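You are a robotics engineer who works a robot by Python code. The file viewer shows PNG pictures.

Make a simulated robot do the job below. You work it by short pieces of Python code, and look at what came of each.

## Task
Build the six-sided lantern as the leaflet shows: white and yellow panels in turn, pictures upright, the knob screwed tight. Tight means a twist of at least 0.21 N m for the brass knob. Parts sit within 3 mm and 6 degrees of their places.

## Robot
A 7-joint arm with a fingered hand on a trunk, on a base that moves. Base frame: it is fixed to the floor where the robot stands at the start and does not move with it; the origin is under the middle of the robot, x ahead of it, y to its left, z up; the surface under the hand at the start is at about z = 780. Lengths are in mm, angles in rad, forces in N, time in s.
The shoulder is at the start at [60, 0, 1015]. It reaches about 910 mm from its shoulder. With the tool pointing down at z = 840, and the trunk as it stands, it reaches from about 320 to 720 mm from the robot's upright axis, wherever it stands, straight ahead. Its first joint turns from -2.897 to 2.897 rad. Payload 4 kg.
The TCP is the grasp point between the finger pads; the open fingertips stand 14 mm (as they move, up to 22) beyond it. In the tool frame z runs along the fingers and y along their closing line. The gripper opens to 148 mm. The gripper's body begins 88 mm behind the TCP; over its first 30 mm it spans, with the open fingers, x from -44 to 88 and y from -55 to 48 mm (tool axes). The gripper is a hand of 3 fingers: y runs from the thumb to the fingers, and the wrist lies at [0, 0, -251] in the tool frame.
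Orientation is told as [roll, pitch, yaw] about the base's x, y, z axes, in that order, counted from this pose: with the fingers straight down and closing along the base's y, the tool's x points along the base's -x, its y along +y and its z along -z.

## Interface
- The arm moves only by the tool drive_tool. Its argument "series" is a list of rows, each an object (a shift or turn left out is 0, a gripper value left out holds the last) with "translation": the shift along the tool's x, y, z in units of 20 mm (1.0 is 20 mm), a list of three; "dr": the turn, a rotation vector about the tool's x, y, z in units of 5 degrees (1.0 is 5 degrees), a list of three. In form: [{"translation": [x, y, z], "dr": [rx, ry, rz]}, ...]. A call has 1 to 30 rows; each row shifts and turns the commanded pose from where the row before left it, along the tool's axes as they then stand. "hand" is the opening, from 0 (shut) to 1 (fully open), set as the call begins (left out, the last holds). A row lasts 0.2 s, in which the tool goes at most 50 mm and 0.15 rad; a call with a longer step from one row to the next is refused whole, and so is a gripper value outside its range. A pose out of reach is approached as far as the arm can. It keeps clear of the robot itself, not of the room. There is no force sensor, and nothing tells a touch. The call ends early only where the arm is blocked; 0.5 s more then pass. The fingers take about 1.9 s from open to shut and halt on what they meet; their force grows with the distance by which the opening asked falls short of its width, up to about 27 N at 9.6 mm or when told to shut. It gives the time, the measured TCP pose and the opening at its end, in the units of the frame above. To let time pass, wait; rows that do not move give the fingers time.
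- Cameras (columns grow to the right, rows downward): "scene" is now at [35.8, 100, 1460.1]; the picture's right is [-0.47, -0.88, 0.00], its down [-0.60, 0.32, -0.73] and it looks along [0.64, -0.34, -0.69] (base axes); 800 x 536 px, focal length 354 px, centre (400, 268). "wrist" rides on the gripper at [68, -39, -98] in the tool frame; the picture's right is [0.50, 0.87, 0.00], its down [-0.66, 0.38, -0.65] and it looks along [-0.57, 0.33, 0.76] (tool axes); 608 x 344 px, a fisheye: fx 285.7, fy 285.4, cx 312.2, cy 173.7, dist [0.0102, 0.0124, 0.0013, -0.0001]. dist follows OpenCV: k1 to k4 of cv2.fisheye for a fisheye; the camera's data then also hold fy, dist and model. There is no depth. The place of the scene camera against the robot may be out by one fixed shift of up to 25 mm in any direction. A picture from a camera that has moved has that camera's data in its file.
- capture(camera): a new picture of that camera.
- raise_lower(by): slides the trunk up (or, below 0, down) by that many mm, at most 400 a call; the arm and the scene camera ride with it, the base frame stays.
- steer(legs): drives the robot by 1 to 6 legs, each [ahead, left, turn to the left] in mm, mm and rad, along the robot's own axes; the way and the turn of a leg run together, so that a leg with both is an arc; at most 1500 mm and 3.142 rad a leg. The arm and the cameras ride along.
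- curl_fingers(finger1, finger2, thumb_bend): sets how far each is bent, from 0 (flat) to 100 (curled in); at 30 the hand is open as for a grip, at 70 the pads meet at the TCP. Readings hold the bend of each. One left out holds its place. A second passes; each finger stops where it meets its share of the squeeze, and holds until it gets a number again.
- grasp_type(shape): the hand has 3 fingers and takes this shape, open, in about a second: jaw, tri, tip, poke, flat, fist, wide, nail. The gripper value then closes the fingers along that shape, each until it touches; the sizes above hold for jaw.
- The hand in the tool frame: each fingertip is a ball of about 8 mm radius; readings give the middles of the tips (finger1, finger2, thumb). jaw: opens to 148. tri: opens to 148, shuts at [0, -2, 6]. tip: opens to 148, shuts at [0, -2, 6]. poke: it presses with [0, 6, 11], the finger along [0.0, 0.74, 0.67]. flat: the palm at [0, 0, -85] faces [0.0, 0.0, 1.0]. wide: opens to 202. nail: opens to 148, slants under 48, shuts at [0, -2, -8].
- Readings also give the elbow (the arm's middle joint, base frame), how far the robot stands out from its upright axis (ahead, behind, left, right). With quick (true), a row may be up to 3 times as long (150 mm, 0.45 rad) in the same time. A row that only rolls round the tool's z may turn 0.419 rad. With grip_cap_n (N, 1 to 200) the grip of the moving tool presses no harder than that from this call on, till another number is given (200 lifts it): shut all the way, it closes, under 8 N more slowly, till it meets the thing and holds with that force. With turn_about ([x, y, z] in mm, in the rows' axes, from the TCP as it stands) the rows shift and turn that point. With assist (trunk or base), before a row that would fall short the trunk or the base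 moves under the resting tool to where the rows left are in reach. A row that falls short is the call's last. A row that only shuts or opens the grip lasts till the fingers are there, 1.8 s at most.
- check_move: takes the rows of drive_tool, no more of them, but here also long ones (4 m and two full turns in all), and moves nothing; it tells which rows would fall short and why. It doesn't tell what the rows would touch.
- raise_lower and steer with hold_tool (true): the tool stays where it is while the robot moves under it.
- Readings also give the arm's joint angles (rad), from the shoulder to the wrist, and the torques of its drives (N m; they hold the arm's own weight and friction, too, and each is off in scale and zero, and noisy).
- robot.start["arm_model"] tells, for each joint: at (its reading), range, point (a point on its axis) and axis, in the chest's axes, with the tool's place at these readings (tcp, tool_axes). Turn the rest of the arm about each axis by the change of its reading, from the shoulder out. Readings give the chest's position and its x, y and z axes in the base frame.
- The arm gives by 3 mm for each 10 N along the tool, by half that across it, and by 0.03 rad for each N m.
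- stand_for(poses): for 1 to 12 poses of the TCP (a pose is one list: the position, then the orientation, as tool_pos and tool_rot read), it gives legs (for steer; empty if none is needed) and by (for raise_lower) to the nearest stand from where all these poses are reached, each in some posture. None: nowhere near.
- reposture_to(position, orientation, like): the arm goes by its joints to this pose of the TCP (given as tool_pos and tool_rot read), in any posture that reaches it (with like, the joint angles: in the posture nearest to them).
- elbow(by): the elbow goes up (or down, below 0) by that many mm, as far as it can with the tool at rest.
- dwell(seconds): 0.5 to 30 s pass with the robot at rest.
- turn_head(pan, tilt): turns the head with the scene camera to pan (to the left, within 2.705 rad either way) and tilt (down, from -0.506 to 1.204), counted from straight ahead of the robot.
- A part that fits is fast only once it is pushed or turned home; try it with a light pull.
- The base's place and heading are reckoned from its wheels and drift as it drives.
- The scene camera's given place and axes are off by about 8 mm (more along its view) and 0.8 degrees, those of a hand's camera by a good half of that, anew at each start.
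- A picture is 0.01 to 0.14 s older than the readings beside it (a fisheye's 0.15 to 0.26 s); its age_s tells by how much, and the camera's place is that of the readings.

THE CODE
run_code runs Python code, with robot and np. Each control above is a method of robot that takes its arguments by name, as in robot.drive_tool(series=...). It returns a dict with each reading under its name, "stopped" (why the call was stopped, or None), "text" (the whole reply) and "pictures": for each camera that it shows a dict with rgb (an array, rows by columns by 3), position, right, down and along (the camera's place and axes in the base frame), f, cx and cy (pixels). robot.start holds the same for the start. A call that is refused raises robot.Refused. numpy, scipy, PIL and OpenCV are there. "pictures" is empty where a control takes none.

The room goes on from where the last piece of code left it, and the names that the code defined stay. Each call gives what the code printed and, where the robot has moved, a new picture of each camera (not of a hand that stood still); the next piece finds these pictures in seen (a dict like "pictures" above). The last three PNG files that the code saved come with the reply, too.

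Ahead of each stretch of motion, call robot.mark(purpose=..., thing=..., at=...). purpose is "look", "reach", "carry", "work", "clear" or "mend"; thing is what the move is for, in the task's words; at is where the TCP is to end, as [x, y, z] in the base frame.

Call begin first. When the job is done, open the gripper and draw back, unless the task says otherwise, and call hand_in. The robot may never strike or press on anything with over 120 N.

Request:
begin()

```text
The code runs in /workdir/runs/start0.
time_s: 0.0
tool_pos: [341.1, -263.2, 1096.4]
tool_rot: [0.0, 0.0, 0.0]
gripper_width: 147.9
shape: jaw
bend: [30.0, 30.0, 30.0]
fingertips: [[71.4, 40.1, 5.6], [-71.3, 40.7, 6.2], [-0.3, -82.9, 5.7]]
joint angles: [1.304, 0.084, 0.592, 1.618, -0.045, 1.454, -2.278]
joint torques: [-0.32, -7.57, 0.34, -6.3, 0.04, -0.01, -0.02]
elbow: [95.0, -49.1, 1348.6]
trunk travel left (down, up): [-450.0, 140.0]
robot x, y, heading: [0.7, 0.3, -0.001]
stands out: [424.0, 285.0, 308.0, 354.0]
chest position: [2.0, -0.7, 1015.3]
chest axes: [[1.0, 0.0, 0.0], [0.0, 1.0, 0.0], [0.0, 0.0, 1.0]]
head pan, tilt: [-0.489, 0.756]
at 0 s; pictures: scene, wrist
```

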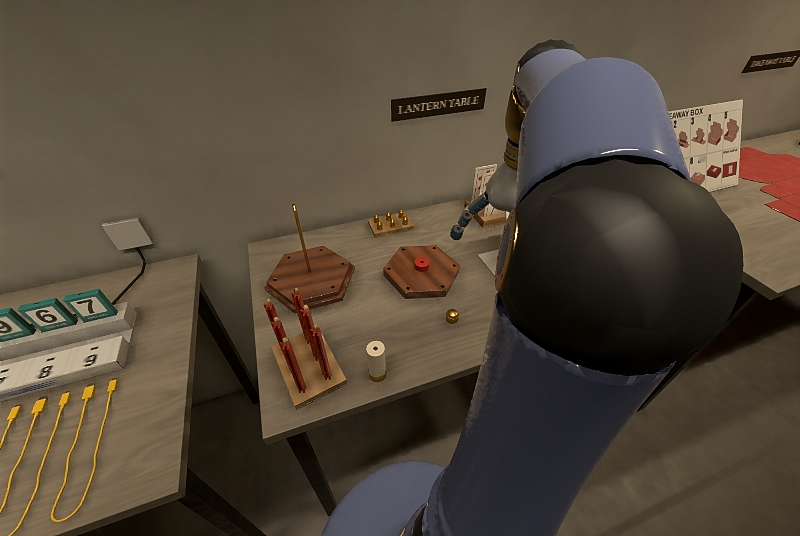

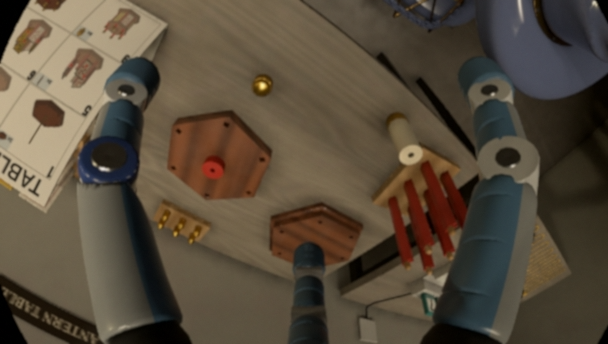

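```python
from PIL import Image
import cv2, json
s=robot.start
print(s.keys())
for k,v in s.items():
    if k not in('pictures',): print(k, v)
for c,p in s['pictures'].items():
    print(c,{k:v for k,v in p.items() if k!='rgb'})
def save(img,name,box=None,sc=1):
    im=Image.fromarray(np.asarray(img).astype(np.uint8))
    if box: im=im.crop(box)
    if sc!=1: im=im.resize((int(im.width*sc),int(im.height*sc)),Image.LANCZOS)
    im.save(name)
save(s['pictures']['scene']['rgb'],'a.png',(240,140,560,440),4)
save(s['pictures']['wrist']['rgb'],'b.png',None,2.5)
```

```text
dict_keys(['stopped', 'text', 'time_s', 'tool_pos', 'tool_rot', 'gripper_width', 'shape', 'bend', 'fingertips', 'joint angles', 'joint torques', 'elbow', 'trunk travel left (down, up)', 'robot x, y, heading', 'stands out', 'chest position', 'chest axes', 'head pan, tilt', 'pictures', 'arm_model'])
stopped None
text time_s: 0.0
tool_pos: [341.1, -263.2, 1096.4]
tool_rot: [0.0, 0.0, 0.0]
gripper_width: 147.9
shape: jaw
bend: [30.0, 30.0, 30.0]
fingertips: [[71.4, 40.1, 5.6], [-71.3, 40.7, 6.2], [-0.3, -82.9, 5.7]]
joint angles: [1.304, 0.084, 0.592, 1.618, -0.045, 1.454, -2.278]
joint torques: [-0.32, -7.57, 0.34, -6.3, 0.04, -0.01, -0.02]
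elbow: [95.0, -49.1, 1348.6]
trunk travel left (down, up): [-450.0, 140.0]
robot x, y, heading: [0.7, 0.3, -0.001]
stands out: [424.0, 285.0, 308.0, 354.0]
chest position: [2.0, -0.7, 1015.3]
chest axes: [[1.0, 0.0, 0.0], [0.0, 1.0, 0.0], [0.0, 0.0, 1.0]]
head pan, tilt: [-0.489, 0.756]
time_s 0.0
tool_pos [341.1, -263.2, 1096.4]
tool_rot [0.0, 0.0, 0.0]
gripper_width 147.9
shape jaw
bend [30.0, 30.0, 30.0]
fingertips [[71.4, 40.1, 5.6], [-71.3, 40.7, 6.2], [-0.3, -82.9, 5.7]]
joint angles [1.304, 0.084, 0.592, 1.618, -0.045, 1.454, -2.278]
joint torques [-0.32, -7.57, 0.34, -6.3, 0.04, -0.01, -0.02]
elbow [95.0, -49.1, 1348.6]
trunk travel left (down, up) [-450.0, 140.0]
robot x, y, heading [0.7, 0.3, -0.001]
stands out [424.0, 285.0, 308.0, 354.0]
chest position [2.0, -0.7, 1015.3]
chest axes [[1.0, 0.0, 0.0], [0.0, 1.0, 0.0], [0.0, 0.0, 1.0]]
head pan, tilt [-0.489, 0.756]
arm_model {'at': [1.30306, 0.08308, 0.59236, 1.61792, -0.04625, 1.45421, -2.27731], 'range': [[-2.86234, 2.86234], [-1.46608, 2.05949], [-2.56563, 2.56563], [0.03491, 2.56563], [-2.86234, 2.86234], [-2.00713, 2.00713], [-3.00197, 3.00197]], 'point': [[60.0, 0.0, -161.7], [60.0, 0.0, 0.2], [62.2, -8.1, 100.8], [95.0, -50.7, 333.1], [175.3, -121.5, 357.4], [341.4, -263.3, 331.9], [341.5, -263.3, 261.9]], 'axis': [[0.0, 0.0, -1.0], [0.9644, 0.2645, 0.0], [0.022, -0.0801, 0.9965], [0.6528, 0.7561, 0.0464], [0.7553, -0.6451, -0.1159], [0.6495, 0.7604, 0.0005], [0.0007, 0.0, -1.0]], 'slides': [False, False, False, False, False, False, False], 'tcp': [341.6, -263.3, 81.2], 'tool_axes': [[-1.0, 0.0004, -0.0007], [0.0004, 1.0, 0.0], [0.0007, 0.0, -1.0]]}
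scene {'position': array([  35.8,  100. , 1460.1]), 'right': array([-0.4701, -0.8826,  0.    ]), 'down': array([-0.605 ,  0.3222, -0.7281]), 'along': array([ 0.6427, -0.3423, -0.6854]), 'f': 354.2, 'cx': 400.0, 'cy': 268.0, 'age_s': 0.107}
wrist {'position': array([ 272.8, -302.3, 1192.9]), 'right': array([-0.5007,  0.8656, -0.0015]), 'down': array([0.6538, 0.3792, 0.6548]), 'along': array([ 0.5674,  0.3269, -0.7557]), 'f': 285.7, 'cx': 312.2, 'cy': 173.7, 'fy': 285.4, 'dist': array([ 0.0102,  0.0124,  0.0013, -0.0001]), 'model': 'fisheye', 'age_s': 0.193}
at 0 s; pictures: a.png, b.png
```

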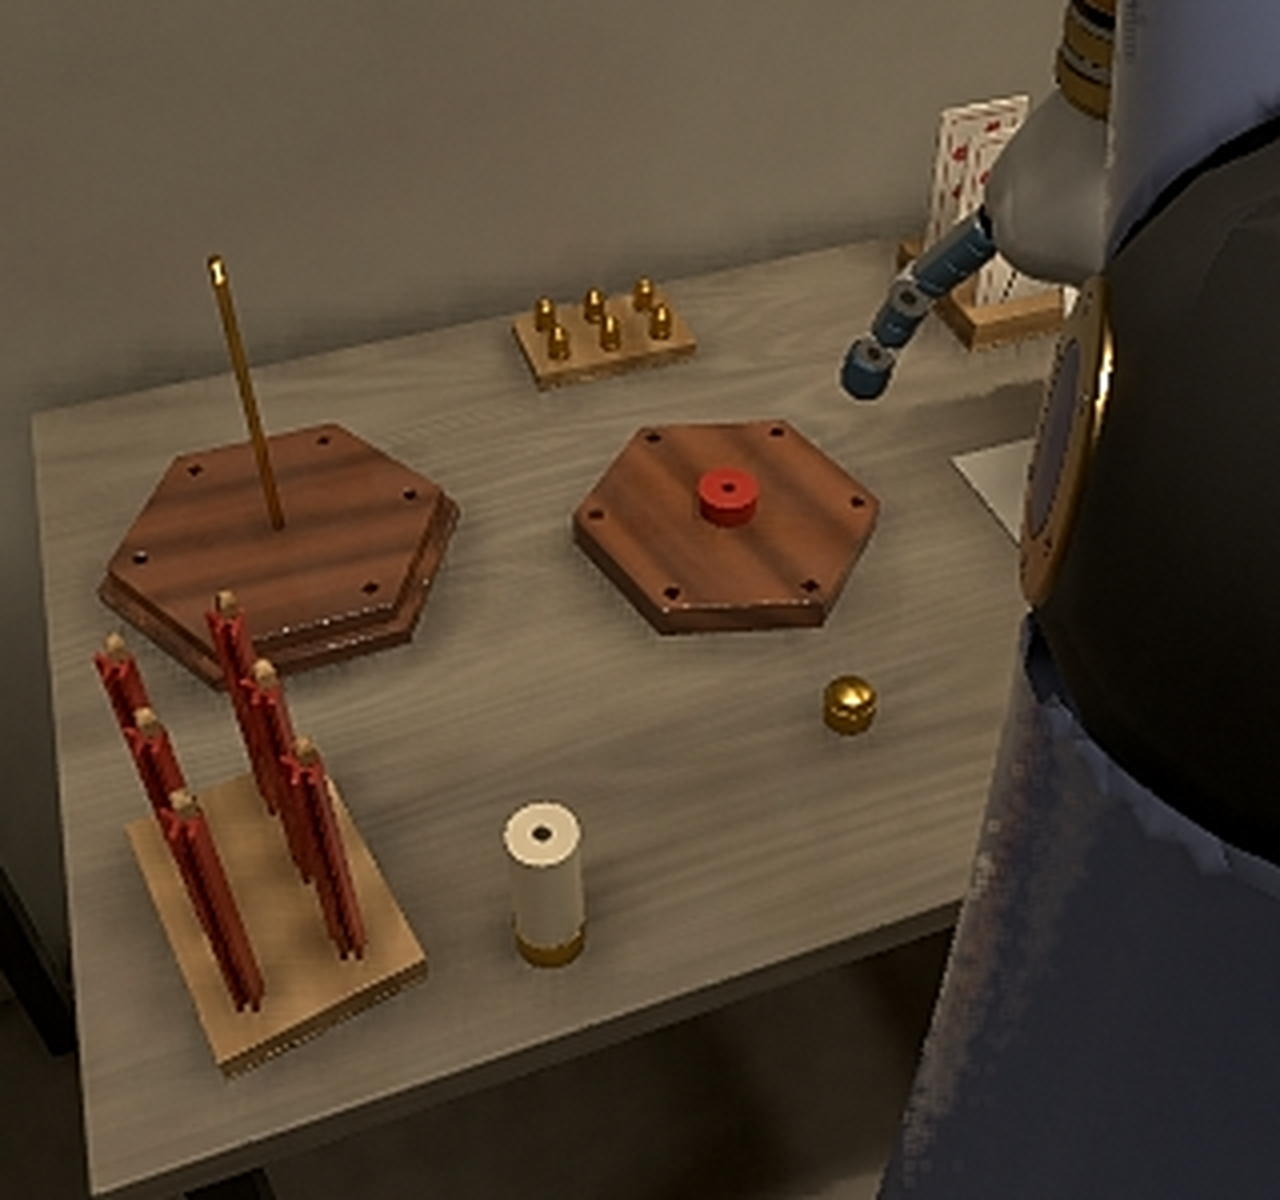

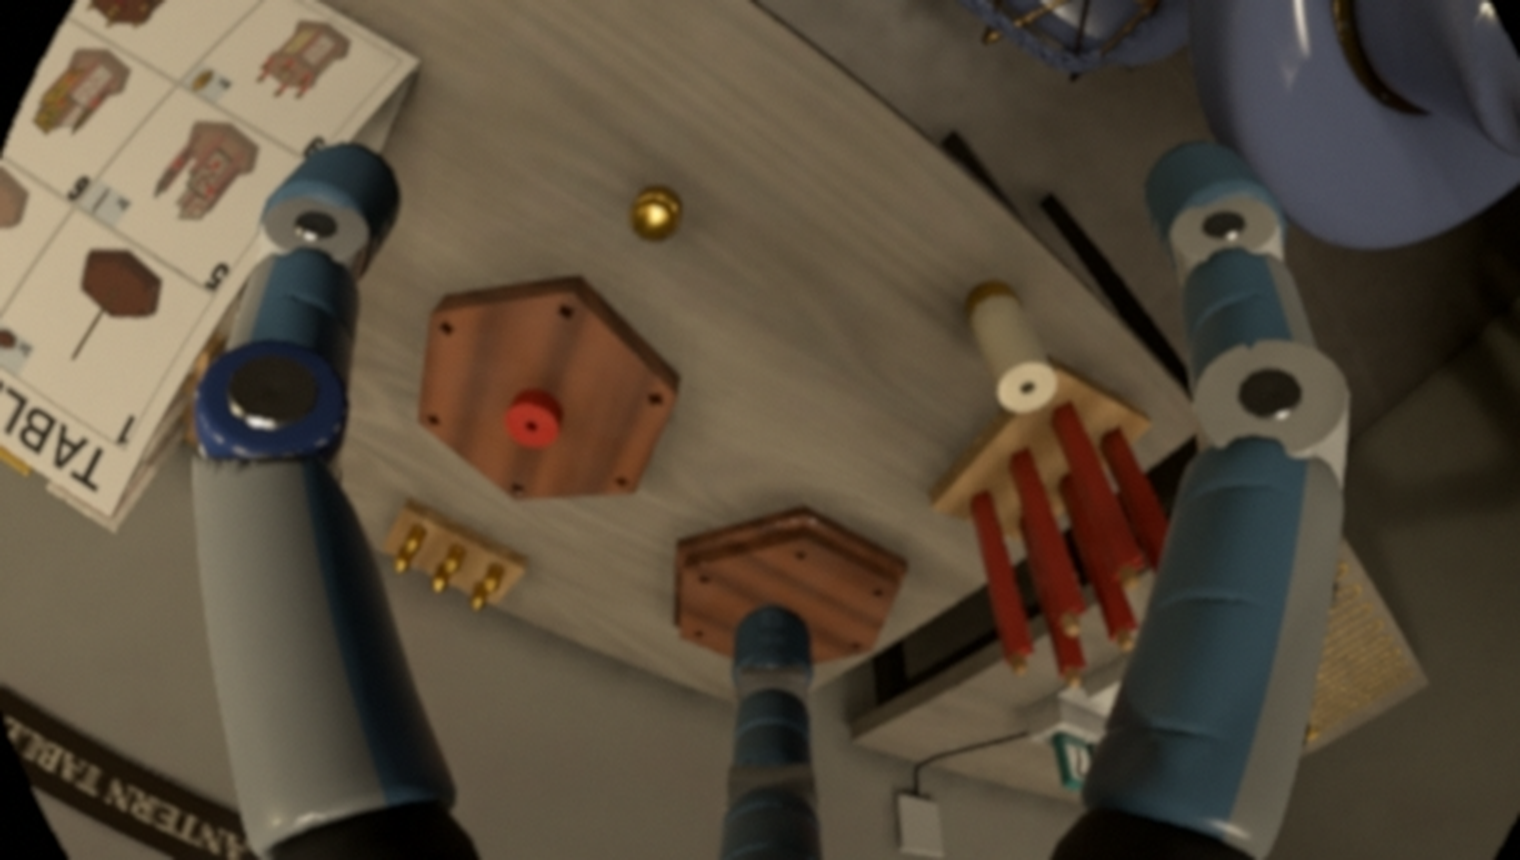

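```python
lib = r'''
import numpy as np, cv2
from PIL import Image, ImageDraw
from scipy.spatial.transform import Rotation as Rot
def save(img,name,box=None,sc=1,gain=1):
    im=Image.fromarray(np.clip(np.asarray(img).astype(float)*gain,0,255).astype(np.uint8))
    if box: im=im.crop(box)
    if sc!=1: im=im.resize((int(im.width*sc),int(im.height*sc)),Image.LANCZOS)
    im.save(name)
def camR(p): return np.array([p['right'],p['down'],p['along']],float).T
def ray(p,u,v):
    if p.get('model')=='fisheye':
        x=(u-p['cx'])/p['f']; y=(v-p['cy'])/p['fy']
        td=np.hypot(x,y); k=p['dist']; t=td
        for _ in range(20):
            t2=t*t
            t=t-(t*(1+k[0]*t2+k[1]*t2**2+k[2]*t2**3+k[3]*t2**4)-td)/(1+3*k[0]*t2+5*k[1]*t2**2+7*k[2]*t2**3+9*k[3]*t2**4)
        d=np.array([np.sin(t)*x/max(td,1e-9),np.sin(t)*y/max(td,1e-9),np.cos(t)])
    else:
        d=np.array([(u-p['cx'])/p['f'],(v-p['cy'])/p['f'],1.]); d/=np.linalg.norm(d)
    return camR(p)@d
def proj(p,X):
    X=np.asarray(X,float); one=X.ndim==1; X=np.atleast_2d(X)
    c=(X-np.asarray(p['position']))@camR(p)
    if p.get('model')=='fisheye':
        r=np.hypot(c[:,0],c[:,1]); t=np.arctan2(r,c[:,2]); k=p['dist']; t2=t*t
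        td=t*(1+k[0]*t2+k[1]*t2**2+k[2]*t2**3+k[3]*t2**4)
        r=np.maximum(r,1e-9)
        o=np.stack([p['cx']+p['f']*td*c[:,0]/r,p['cy']+p['fy']*td*c[:,1]/r],1)
    else:
        o=np.stack([p['cx']+p['f']*c[:,0]/c[:,2],p['cy']+p['f']*c[:,1]/c[:,2]],1)
    return o[0] if one else o
def hit(p,u,v,z):
    d=ray(p,u,v); o=np.asarray(p['position'],float); return o+d*(z-o[2])/d[2]
def tri(obs):
    A=np.zeros((3,3));b=np.zeros(3)
    for p,u,v in obs:
        d=ray(p,u,v);M=np.eye(3)-np.outer(d,d);A+=M;b+=M@np.asarray(p['position'])
    X=np.linalg.solve(A,b)
    return X,[np.round(proj(p,X)-[u,v],1) for p,u,v in obs]
R0=np.diag([-1.,1,-1])
def rpy2R(r): return Rot.from_euler('xyz',r).as_matrix()@R0
def R2rpy(R): return Rot.from_matrix(R@R0.T).as_euler('xyz')
def warp(p,O,ex,ey,w,h,res):
    # image of plane: pixel (i,j) -> O+ex*i*res+ey*j*res
    jj,ii=np.mgrid[0:h,0:w]
    X=np.asarray(O)[None]+ii.reshape(-1,1)*res*np.asarray(ex)[None]+jj.reshape(-1,1)*res*np.asarray(ey)[None]
    uv=proj(p,X).astype(np.float32)
    return cv2.remap(np.ascontiguousarray(p['rgb']),uv[:,0].reshape(h,w),uv[:,1].reshape(h,w),cv2.INTER_CUBIC)
'''
open('lib.py','w').write(lib); exec(lib)
np.set_printoptions(precision=2,suppress=True,linewidth=150)
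S0=s['pictures']['scene'];W0=s['pictures']['wrist']
def sp(x,y): return (240+x/4-0.5,140+y/4-0.5)
def wp(x,y): return (x/2.5-0.5,y/2.5-0.5)
for n,a,b in [('knob',(850,703),(655,213)),('lidhub',(728,488),(531,426)),('candle',(542,833),(1027,387)),('lidhole',(810,585),(566,311)),('lidhole2',(672,594),(655,398)),('lidhole3',(857,502),(447,327)),('basehole',(370,588),(800,554)),('basehole2',(409,494),(704,579)),('basehole3',(140,557),(856,648))]:
    print(n,tri([(S0,*sp(*a)),(W0,*wp(*b))]))
for n,a in [('tbl',(33,415)),('tbl2',(92,1195)),('tbl3',(960,900)),('rack',(970,345)),('leaf',(953,460)),('pins',(540,385)),('posts',(228,1075))]:
    print(n,hit(S0,*sp(*a),780))
print(hit(W0,*wp(420,62),780),hit(W0,*wp(112,530),780))
```

```text
knob (array([ 473.26, -282.48,  762.74]), [array([0.5, 0.4]), array([-0.1,  1. ])])
lidhub (array([ 658.21, -299.45,  793.41]), [array([-0.1, -0.6]), array([ 0.4, -0.7])])
candle (array([416.85, -47.21, 858.07]), [array([0.4, 0.5]), array([-0.2,  0.8])])
lidhole (array([ 563.19, -308.84,  775.14]), [array([0.2, 0.1]), array([-0. ,  0.4])])
lidhole2 (array([ 599.47, -222.61,  777.07]), [array([-0.1, -0.3]), array([ 0.2, -0.3])])
lidhole3 (array([ 624.25, -388.84,  767.49]), [array([-0. , -0.2]), array([ 0.2, -0.2])])
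basehole (array([686.52, -44.79, 789.69]), [array([-0. , -0.2]), array([ 0.1, -0.2])])
basehole2 (array([ 763.61, -101.46,  787.73]), [array([-0.1, -0.6]), array([ 0.3, -0.5])])
basehole3 (array([781.75,  81.06, 795.59]), [array([-0.2, -0.8]), array([ 0.3, -0.7])])
tbl [986.56 115.61 780.  ]
tbl2 [386.82 201.94 780.  ]
tbl3 [ 322.35 -248.31  780.  ]
rack [ 724.4  -564.77  780.  ]
leaf [ 617.57 -467.04  780.  ]
pins [ 839.51 -238.45  780.  ]
posts [413.33 130.16 780.  ]
[ 435.33 -458.78  780.  ] [1158.69 -793.08  780.  ]
at 0 s; pictures: none, as the robot has not moved
```

```python
def pn(p,a,b):
    n=np.cross(ray(p,*a),ray(p,*b));return n/np.linalg.norm(n)
h=[pn(W0,wp(207,290),wp(0,162)),pn(W0,wp(305,155),wp(75,25)),pn(W0,wp(420,62),wp(322,0)),pn(W0,wp(112,520),wp(0,432))]
v=[pn(W0,wp(420,62),wp(112,520)),pn(W0,wp(258,0),wp(0,290))]
dh=np.linalg.svd(np.array(h))[2][-1];dv=np.cross(*v);dv/=np.linalg.norm(dv)
print(dh,dv,np.cross(dh,dv))
B=hit(W0,*wp(420,62),775);n=np.cross(dh,dv)
r=ray(W0,*wp(112,520));T=W0['position']+r*((B-W0['position'])@n)/(r@n);print(B,T,np.linalg.norm(T-B))
if dv[2]<0: dv=-dv
if dh[1]>0: dh=-dh
save(warp(W0,T+dv*20-dh*20,dh,-dv,900,800,0.5),'a.png')
save(S0['rgb'],'b.png',(440,80,800,320),4)
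```

```text
[-0.11 -0.99 -0.06] [-0.42  0.02 -0.91] [ 0.9  -0.07 -0.42]
[ 437.3  -460.68  775.  ] [ 565.71 -467.55 1052.05] 305.44338844623803
at 0 s; pictures: a.png, b.png
```

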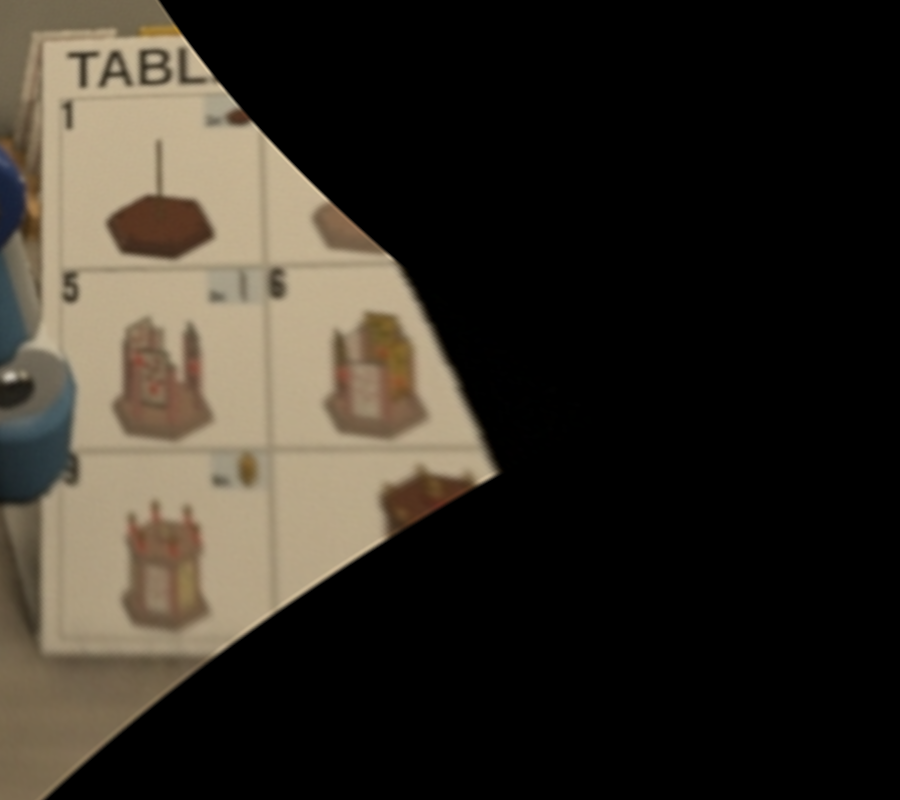

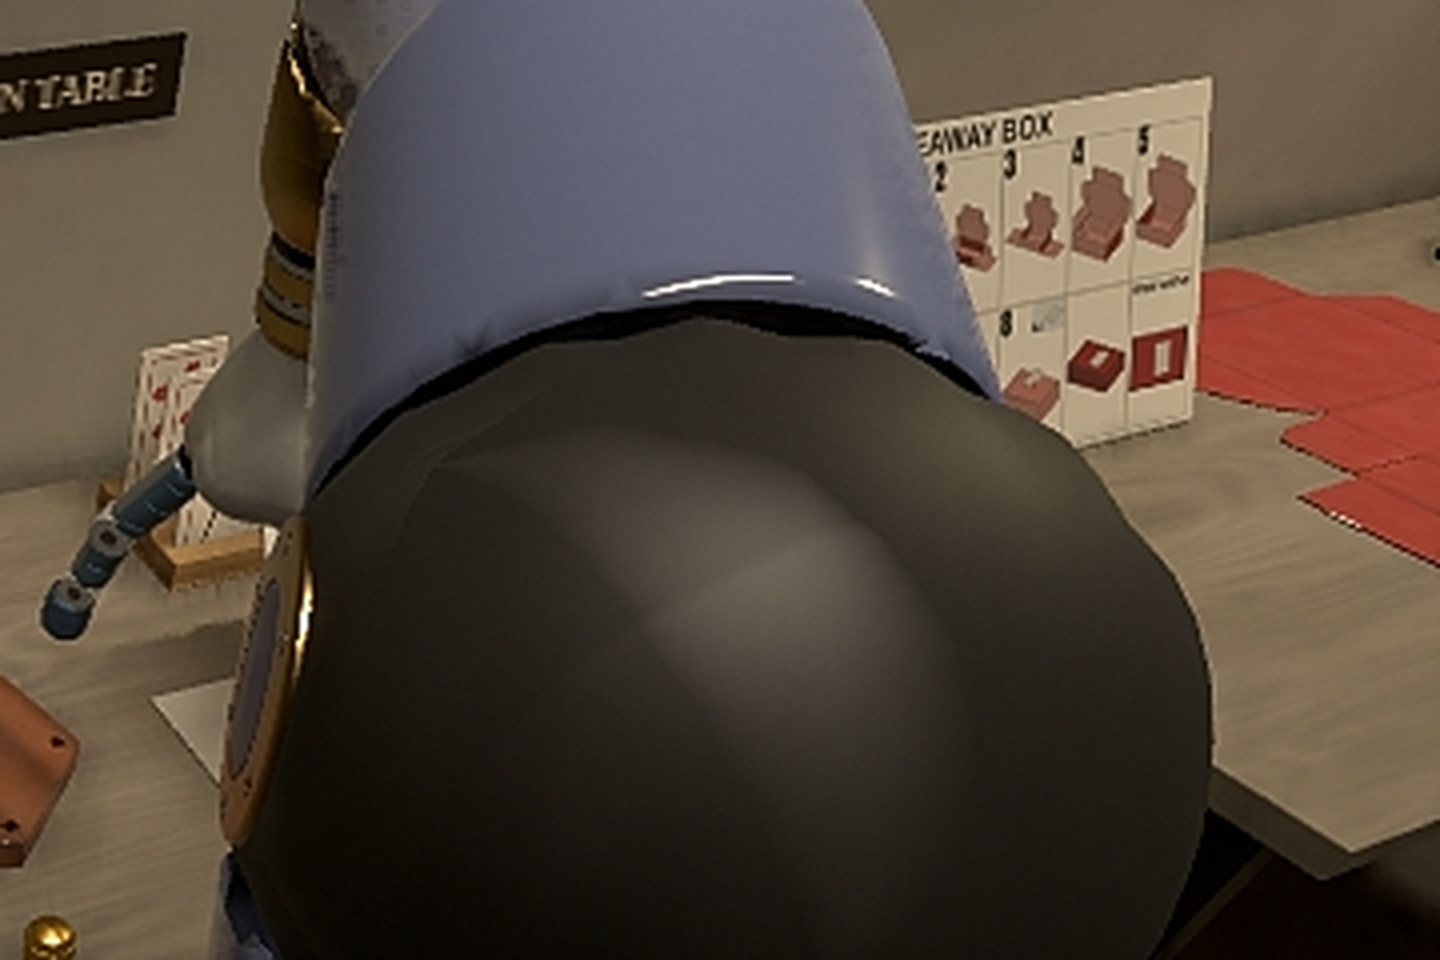

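```python
lib2 = r'''
from scipy.spatial.transform import Slerp
class St: pass
def wcam(P,R,ref=None):
    c=dict(W0); c.pop('rgb',None)
    c['position']=np.asarray(P)+R@CAM_T; M=R@CAM_R
    c['right'],c['down'],c['along']=M[:,0],M[:,1],M[:,2]
    return c
def rows_for(P0,R0_,way,step=45.,astep=0.14):
    rows=[];P=np.array(P0,float);R=R0_.copy()
    for w in way:
        P1=np.array(w[0],float);R1=w[1] if w[1] is not None else R
        st_=w[2] if len(w)>2 else step
        rv=Rot.from_matrix(R.T@R1).as_rotvec();ang=np.linalg.norm(rv)
        pure = ang>1e-6 and abs(rv[2])/ang>0.9999 and np.linalg.norm(P1-P)<1e-6
        n=max(1,int(np.ceil(np.linalg.norm(P1-P)/st_-1e-9)),int(np.ceil(ang/(0.4 if pure else astep)-1e-9)))
        dP=(P1-P)/n;dR=Rot.from_rotvec(rv/n).as_matrix()
        for i in range(n):
            rows.append({'translation':[float(x) for x in R.T@dP/20],'dr':[float(x) for x in np.degrees(rv/n)/5]})
            P=P+dP;R=R@dR
    return rows,P,R
def show(r):
    print('t',r['time_s'],'pos',r['tool_pos'],'rot',np.round(np.degrees(r['tool_rot']),1),'w',r['gripper_width'],'stop',r['stopped'])
    print('  q',r['joint angles'],'tau',r['joint torques'],'elbow',r['elbow'])
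    print('  tips',r['fingertips'],'bend',r['bend'],'base',r['robot x, y, heading'],'chest',r['chest position'])
def sync(r):
    G.P=np.array(r['tool_pos'],float);G.R=rpy2R(r['tool_rot']);G.r=r
def go(way,hand=None,step=45.,astep=0.14,quiet=False,**kw):
    rows,P,R=rows_for(G.P,G.R,way,step,astep)
    r=None
    for i in range(0,len(rows),30):
        a=dict(kw)
        if hand is not None and i==0: a['hand']=float(hand)
        r=robot.drive_tool(series=rows[i:i+30],**a)
        G.r=r;G.log.append(r)
        if r['stopped']: break
    G.P,G.R=P,R
    err=np.array(r['tool_pos'])-P; er=np.degrees(Rot.from_matrix(rpy2R(r['tool_rot'])@R.T).as_rotvec())
    if not quiet: show(r); print('  err',err,er)
    if r['stopped']: print('STOPPED',r['text']); sync(r)
    return r
def chk(way,P=None,R=None):
    rows,_,_=rows_for(G.P if P is None else P,G.R if R is None else R,way,1e9,2.0)
    r=robot.check_move(series=rows); return r['text']
def Rz(d): return Rot.from_euler('z',d,degrees=True).as_matrix()
def Rx(d): return Rot.from_euler('x',d,degrees=True).as_matrix()
def Ry(d): return Rot.from_euler('y',d,degrees=True).as_matrix()
'''
open('lib2.py','w').write(lib2); exec(lib2)
G=St();G.log=[];sync(s)
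CAM_T=G.R.T@(W0['position']-G.P);CAM_R=G.R.T@camR(W0);print(CAM_T,CAM_R.T)
cor=np.array([B,T,T+dh*420,B+dh*420])
for P,R in [((330,-600,1060),Rz(-15)@Ry(-25)@Rz(-30)@R0),((320,-620,1050),Rz(-10)@Ry(-25)@Rz(-30)@R0),((310,-640,1030),Rz(-8)@Ry(-30)@Rz(-30)@R0)]:
    c=wcam(P,R);print(c['position'],c['along'],proj(c,cor).round(0).tolist())
    print(chk([(P,R)]))
```

```text
[ 68.3 -39.1 -96.5] [[ 0.5   0.87  0.  ]
 [-0.65  0.38 -0.65]
 [-0.57  0.33  0.76]]
[ 221.79 -570.71 1114.2 ] [ 0.88 -0.24 -0.41] [[436.0, -6.0], [470.0, 231.0], [157.0, 222.0], [154.0, 27.0]]
every row is in reach
fingertips at the last pose, as now bent (base frame): [[315.0, -523.0, 1037.0], [405.0, -620.0, 1089.0], [279.0, -660.0, 1037.0]]
[ 209.64 -600.25 1104.2 ] [ 0.9  -0.16 -0.41] [[444.0, 11.0], [465.0, 242.0], [152.0, 226.0], [154.0, 22.0]]
would fall short: row 1 (row 1: the arm is stretched; short by 16.0 mm and 0.035 rad; the last pose is in reach with the trunk moved by 50.0 mm; with assist the robot looks for a place from which the rows are in reach)
fingertips at the last pose, as now bent (base frame): [[299.0, -544.0, 1027.0], [396.0, -633.0, 1079.0], [274.0, -684.0, 1027.0]]
[ 194.77 -623.51 1074.22] [ 0.94 -0.13 -0.33] [[461.0, 13.0], [468.0, 244.0], [159.0, 226.0], [155.0, 11.0]]
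would fall short: row 1 (row 1: the arm is stretched; short by 20.0 mm and 0.035 rad; the last pose is in reach with the trunk moved by 50.0 mm; with assist the robot looks for a place from which the rows are in reach)
fingertips at the last pose, as now bent (base frame): [[288.0, -565.0, 1004.0], [384.0, -650.0, 1065.0], [268.0, -706.0, 1004.0]]
at 0 s; pictures: scene, wrist
```

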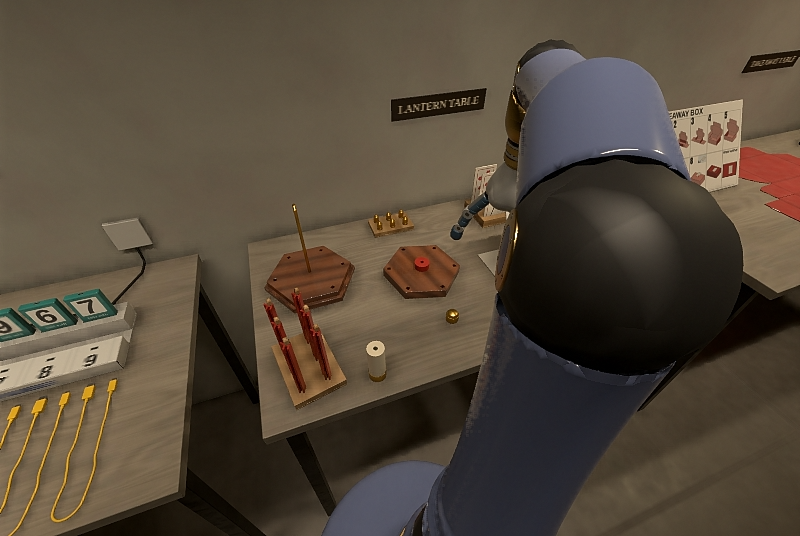

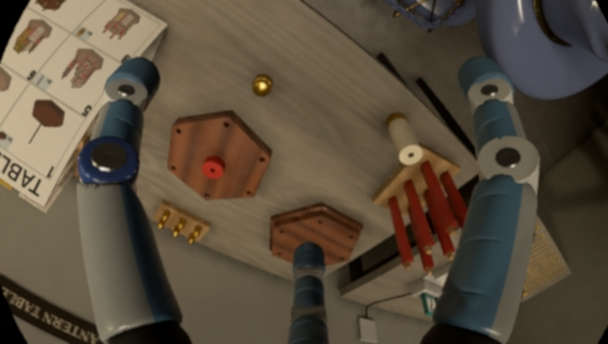

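```python
P=(340,-590,1055);R=Rz(-17)@Ry(-22)@Rz(-30)@R0
print(chk([(P,R)]))
robot.mark(purpose='look',thing='leaflet',at=list(P))
r=go([(P,R)])
W1=r['pictures']['wrist'];S1=r['pictures']['scene']
save(warp(W1,T+dv*30-dh*30,dh,-dv,1500,1100,0.33),'a.png',gain=1.2)
```

```text
every row is in reach
fingertips at the last pose, as now bent (base frame): [[327.0, -512.0, 1034.0], [415.0, -613.0, 1080.0], [285.0, -648.0, 1034.0]]
t 2.1 pos [339.3, -588.4, 1054.9] rot [ 11.5 -18.7 -48.6] w 147.9 stop None
  q [1.346, 0.867, 0.33, 0.586, 0.04, 1.466, -1.911] tau [-0.49, -17.76, 1.02, -6.22, 0.25, -0.35, -0.02] elbow [135.1, -267.6, 1207.3]
  tips [[71.4, 40.1, 5.6], [-71.3, 40.7, 6.2], [-0.3, -82.9, 5.7]] bend [30.0, 30.0, 30.0] base [0.7, 0.3, -0.001] chest [2.0, -0.5, 1015.3]
  err [-0.7  1.6 -0.1] [0.21 0.06 0.3 ]
Traceback (most recent call last):
  File "code5", line 6, in <module>
    W1=r['pictures']['wrist'];S1=r['pictures']['scene']
       ~~~~~~~~~~~~~^^^^^^^^^
KeyError: 'wrist'
at 2 s; pictures: scene, wrist
```

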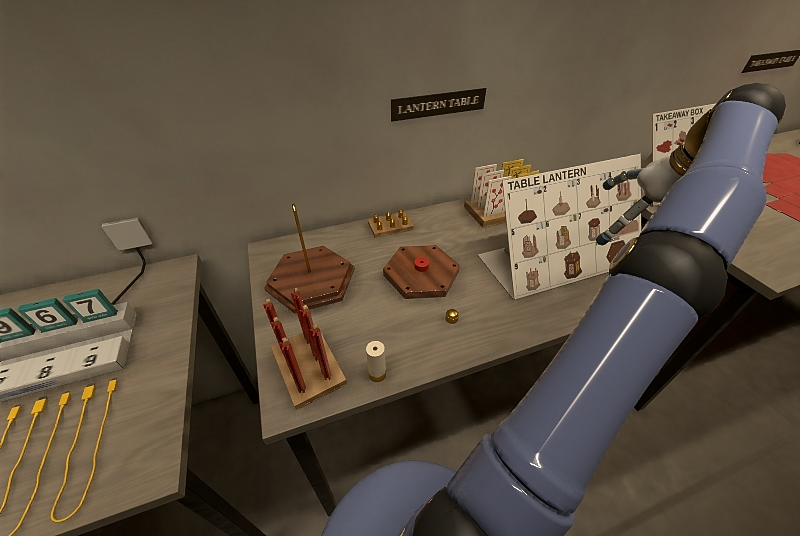

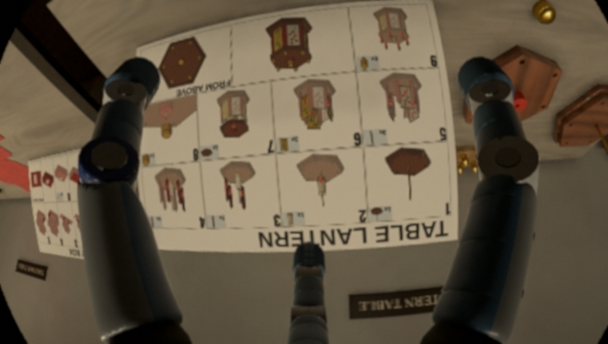

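```python
def cap(cam,n=4):
    ps=[robot.capture(camera=cam)['pictures'][cam] for i in range(n)]
    p=dict(ps[-1]); p['rgb']=np.mean([q['rgb'].astype(np.float32) for q in ps],0)
    p['tp']=np.array(G.r['tool_pos']);p['tR']=rpy2R(G.r['tool_rot'])
    return p
r=robot.capture(camera='wrist');print(r.keys(),r['text'])
W1=cap('wrist',8);S1=cap('scene',6)
print(np.abs(W1['rgb']-r['pictures']['wrist']['rgb']).mean())
im=warp(W1,T+dv*30-dh*30,dh,-dv,2000,1500,0.25)
def sharp(im,s=4,a=1.2):
    im=im.astype(np.float32);return np.clip(im+a*(im-cv2.GaussianBlur(im,(0,0),s)),0,255)
im=sharp(im,6,1.0)
save(im,'a.png',(0,0,2000,1500),0.8,gain=1.5)
```

```text
dict_keys(['stopped', 'text', 'taken', 'pictures']) taken
0.6487088
at 2 s; pictures: a.png
```

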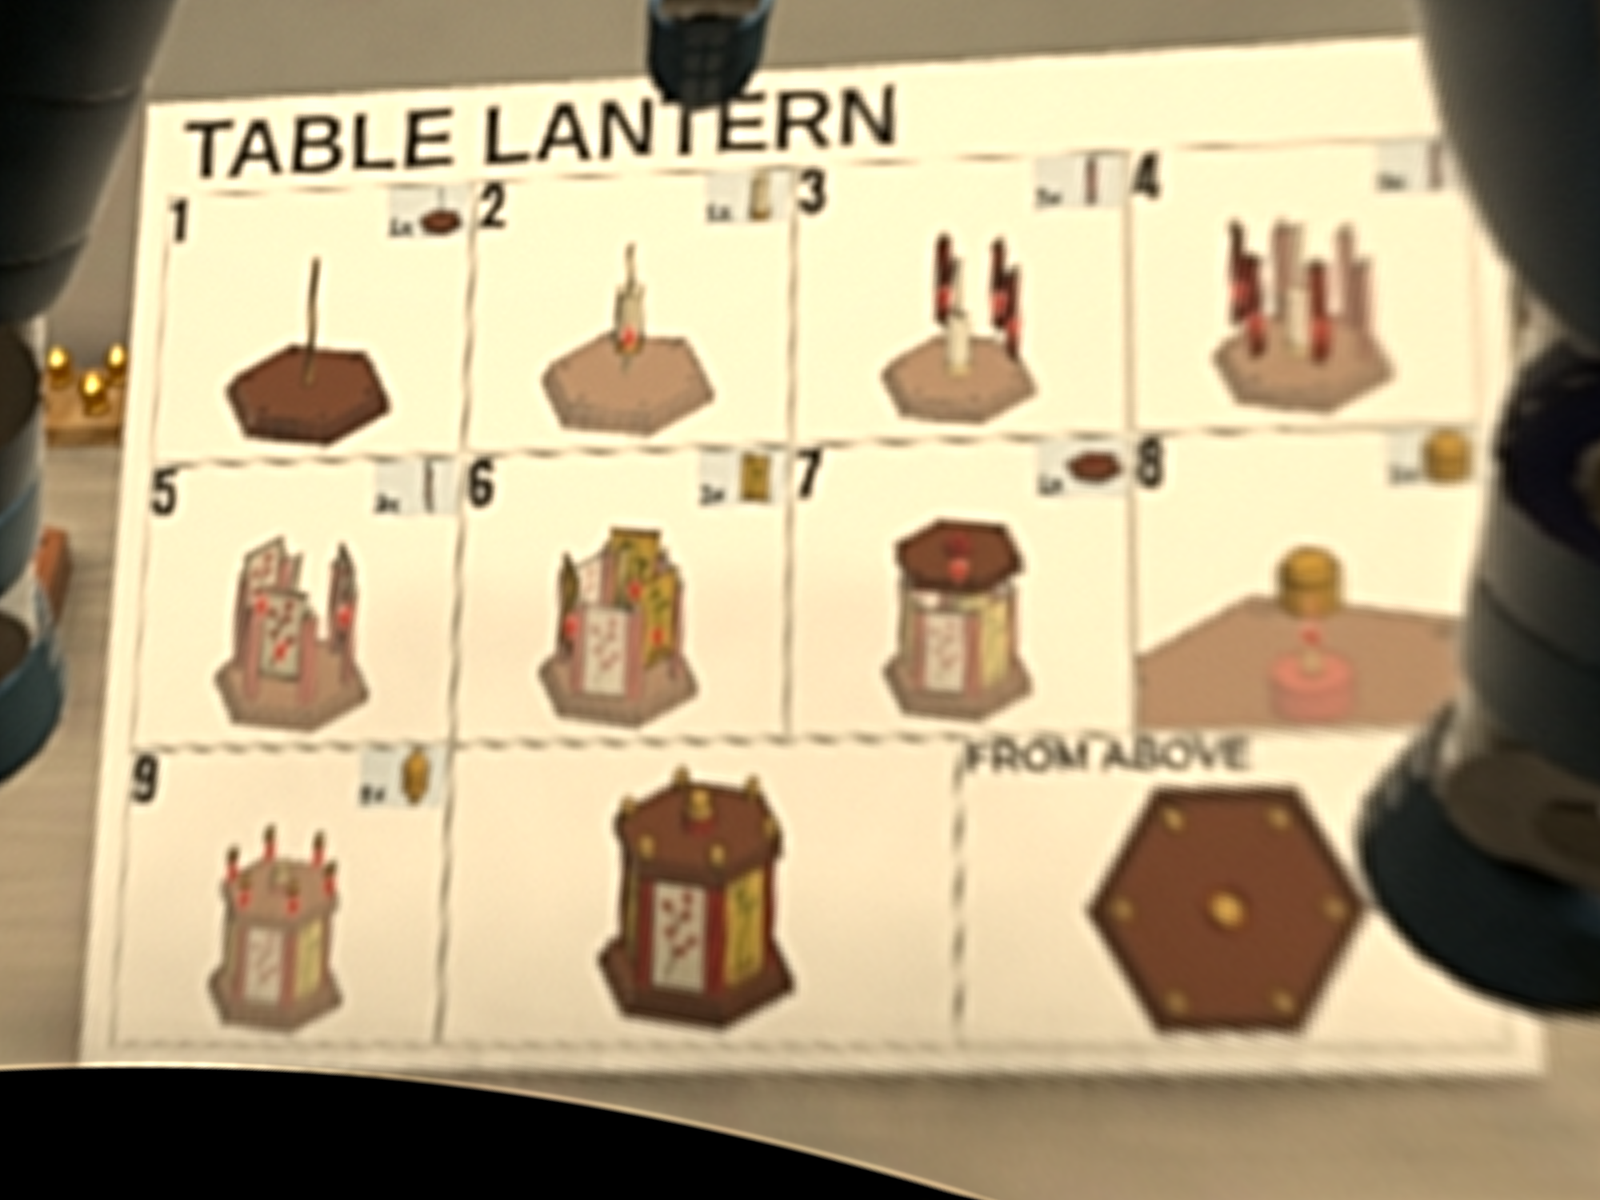

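```python
im=warp(W1,T+dv*30-dh*30,dh,-dv,2000,1500,0.25);im=sharp(im,5,0.8)
a=np.hstack([im[580:940,200:560],im[580:940,600:960],im[930:1290,690:1050]])
b=np.hstack([im[220:580,620:980],im[200:560,1040:1400],im[180:540,1450:1810]])
save(np.vstack([b,a]),'a.png',None,1.5,gain=1.3)
save(S1['rgb'],'b.png',(450,140,650,310),7,gain=1.2)
save(S1['rgb'],'c.png',(250,190,420,420),6,gain=1.3)
```

```text
at 2 s; pictures: a.png, b.png, c.png
```

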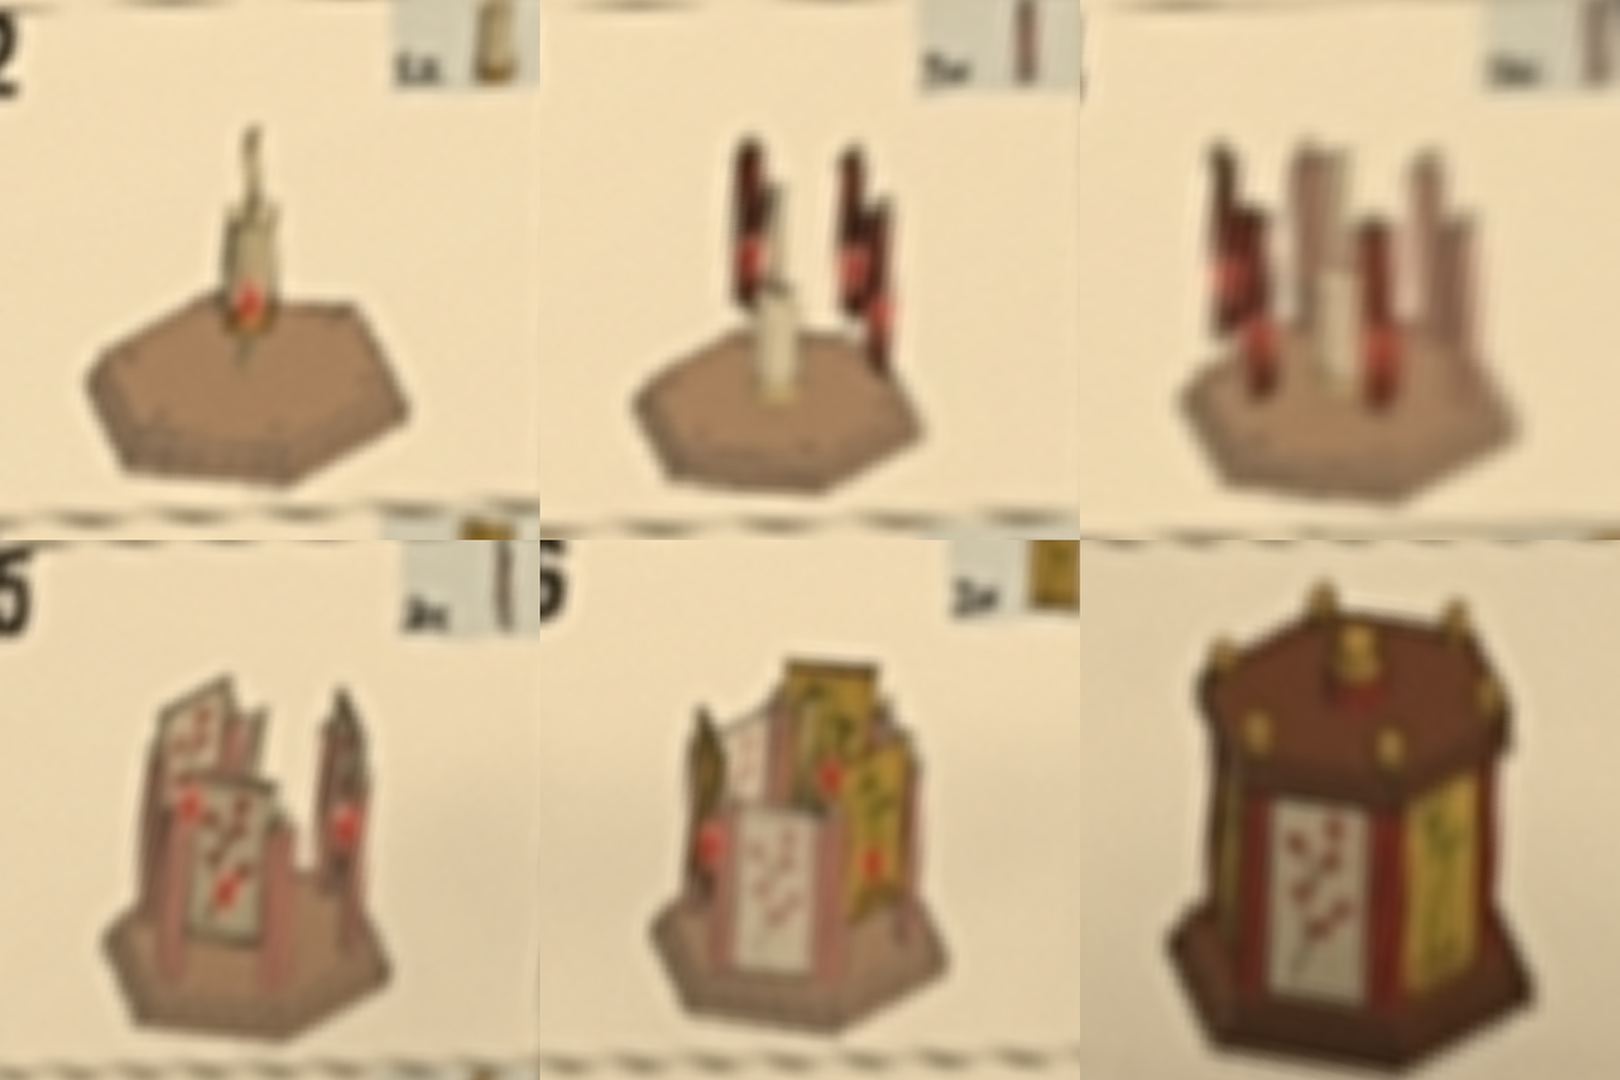

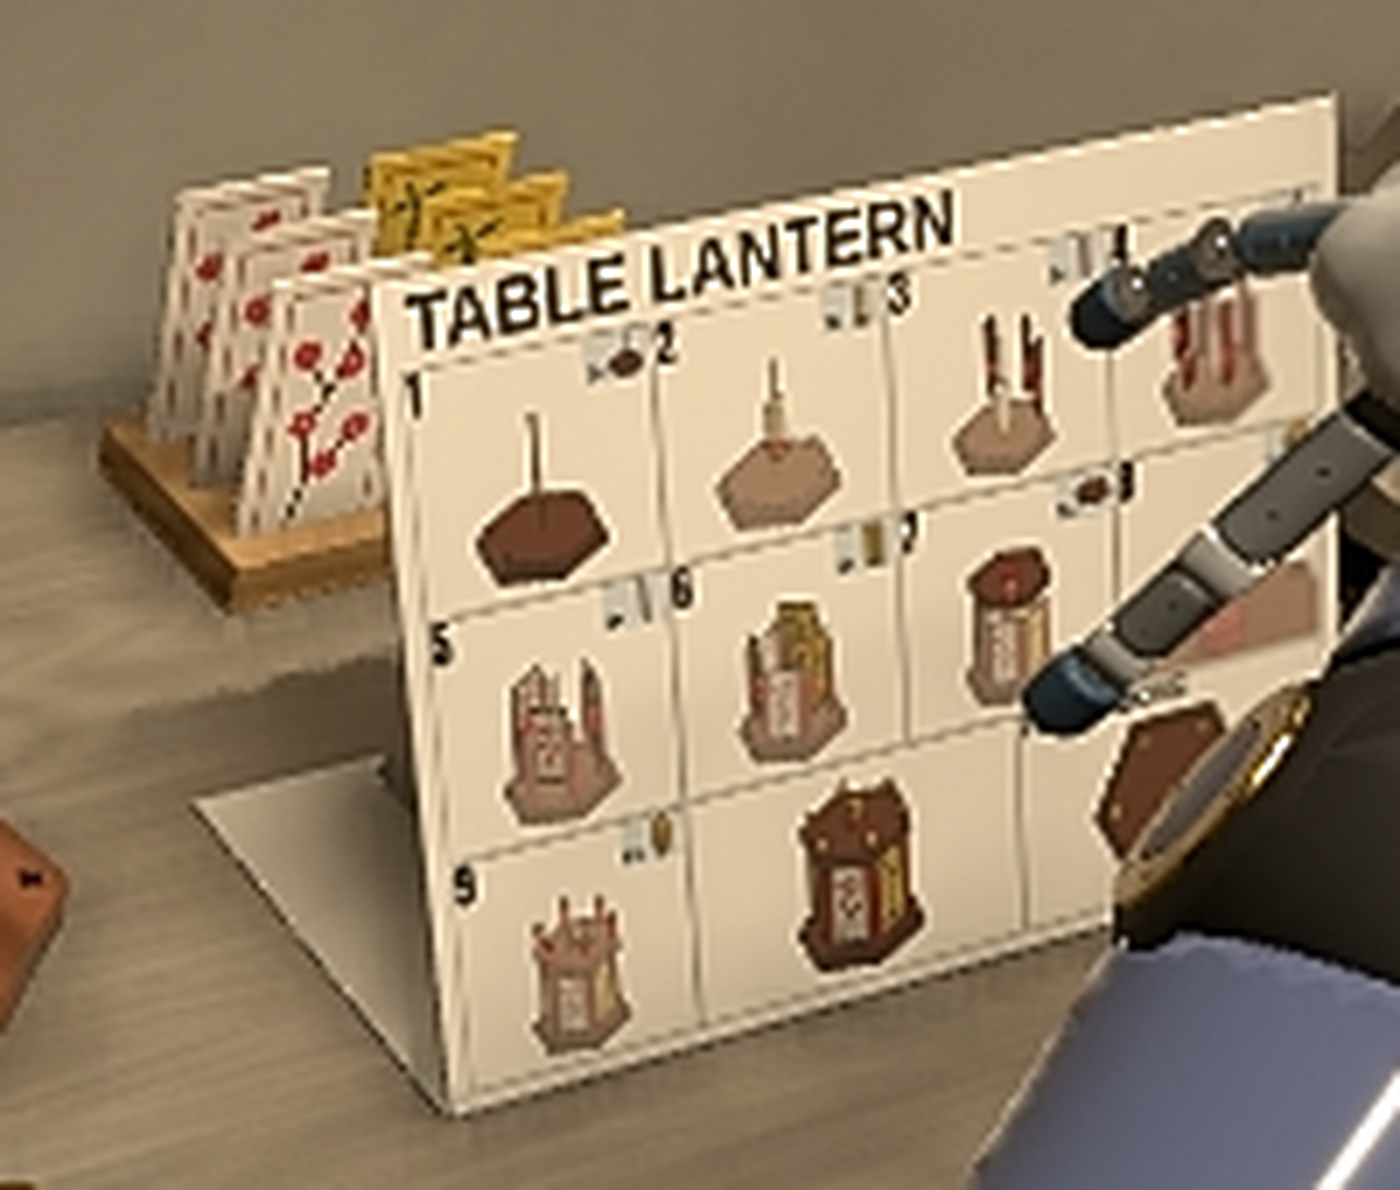

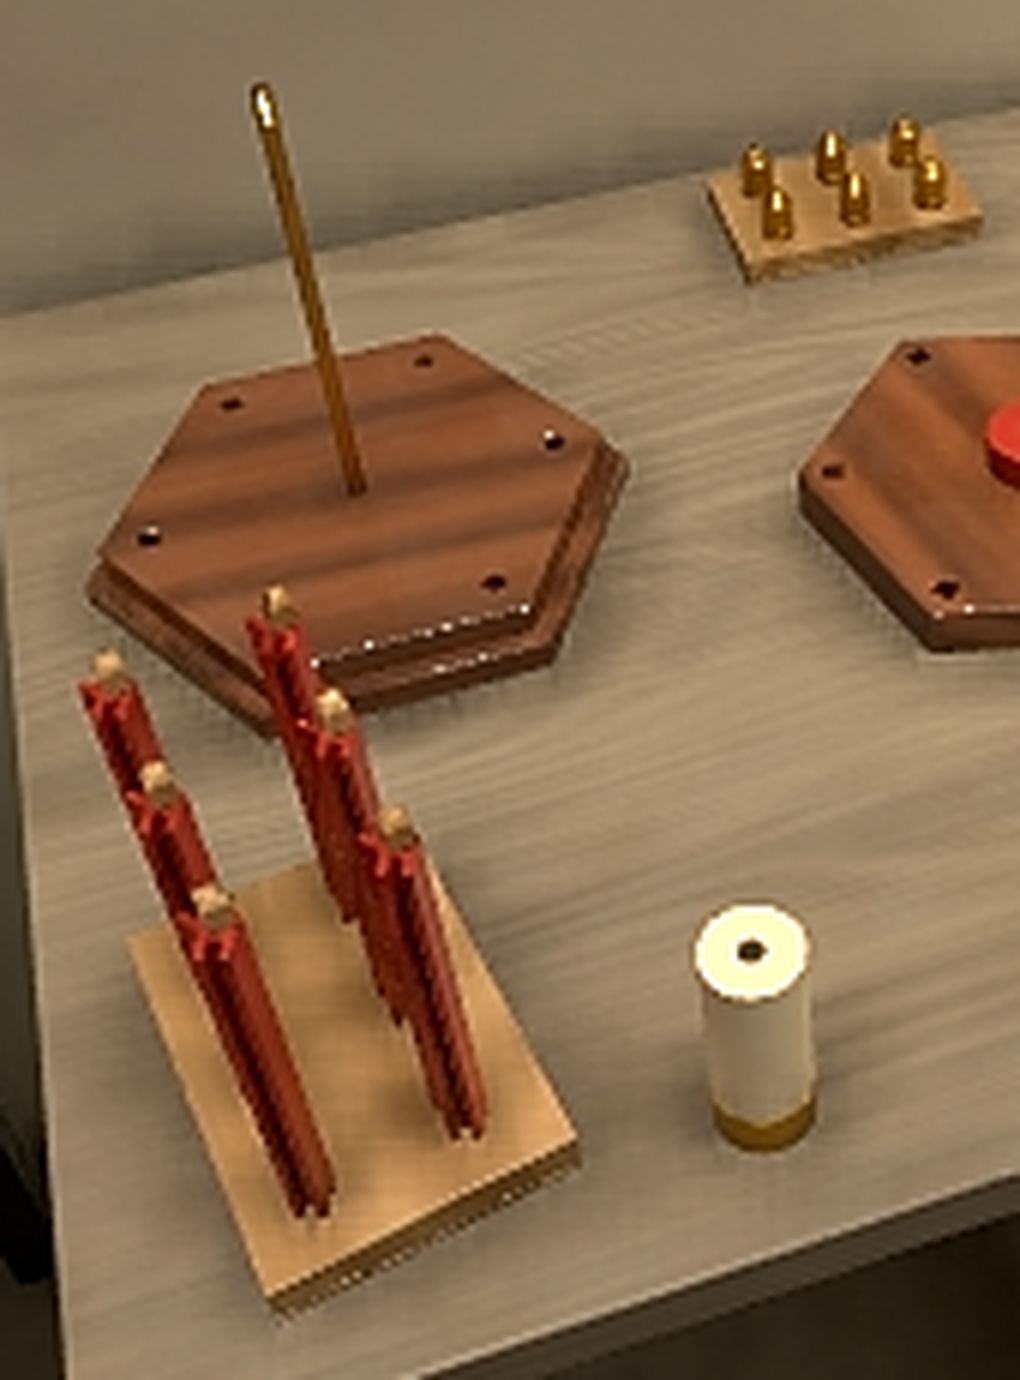

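```python
print(G.r['stands out'])
robot.mark(purpose='look',thing='room between the robot and the table',at=[float(x) for x in G.P])
r=robot.turn_head(pan=-0.1,tilt=1.1); G.r=r
S2=cap('scene',4);print({k:v for k,v in S2.items() if k!='rgb'})
save(S2['rgb'],'a.png',None,2,gain=1.6)
save(W0['rgb'],'b.png',(340,0,608,200),5,gain=1.8)
```

```text
[427.0, 285.0, 308.0, 658.0]
{'position': array([  19. ,  142.8, 1427.6]), 'right': array([-0.1 , -0.99, -0.  ]), 'down': array([-0.89,  0.09, -0.46]), 'along': array([ 0.45, -0.05, -0.89]), 'f': 354.2, 'cx': 400.0, 'cy': 268.0, 'age_s': 0.11, 'tp': array([ 340.4, -588.7, 1055. ]), 'tR': array([[-0.62,  0.69,  0.36],
       [ 0.71,  0.69, -0.11],
       [-0.32,  0.19, -0.93]])}
at 3 s; pictures: scene, wrist, a.png, b.png
```

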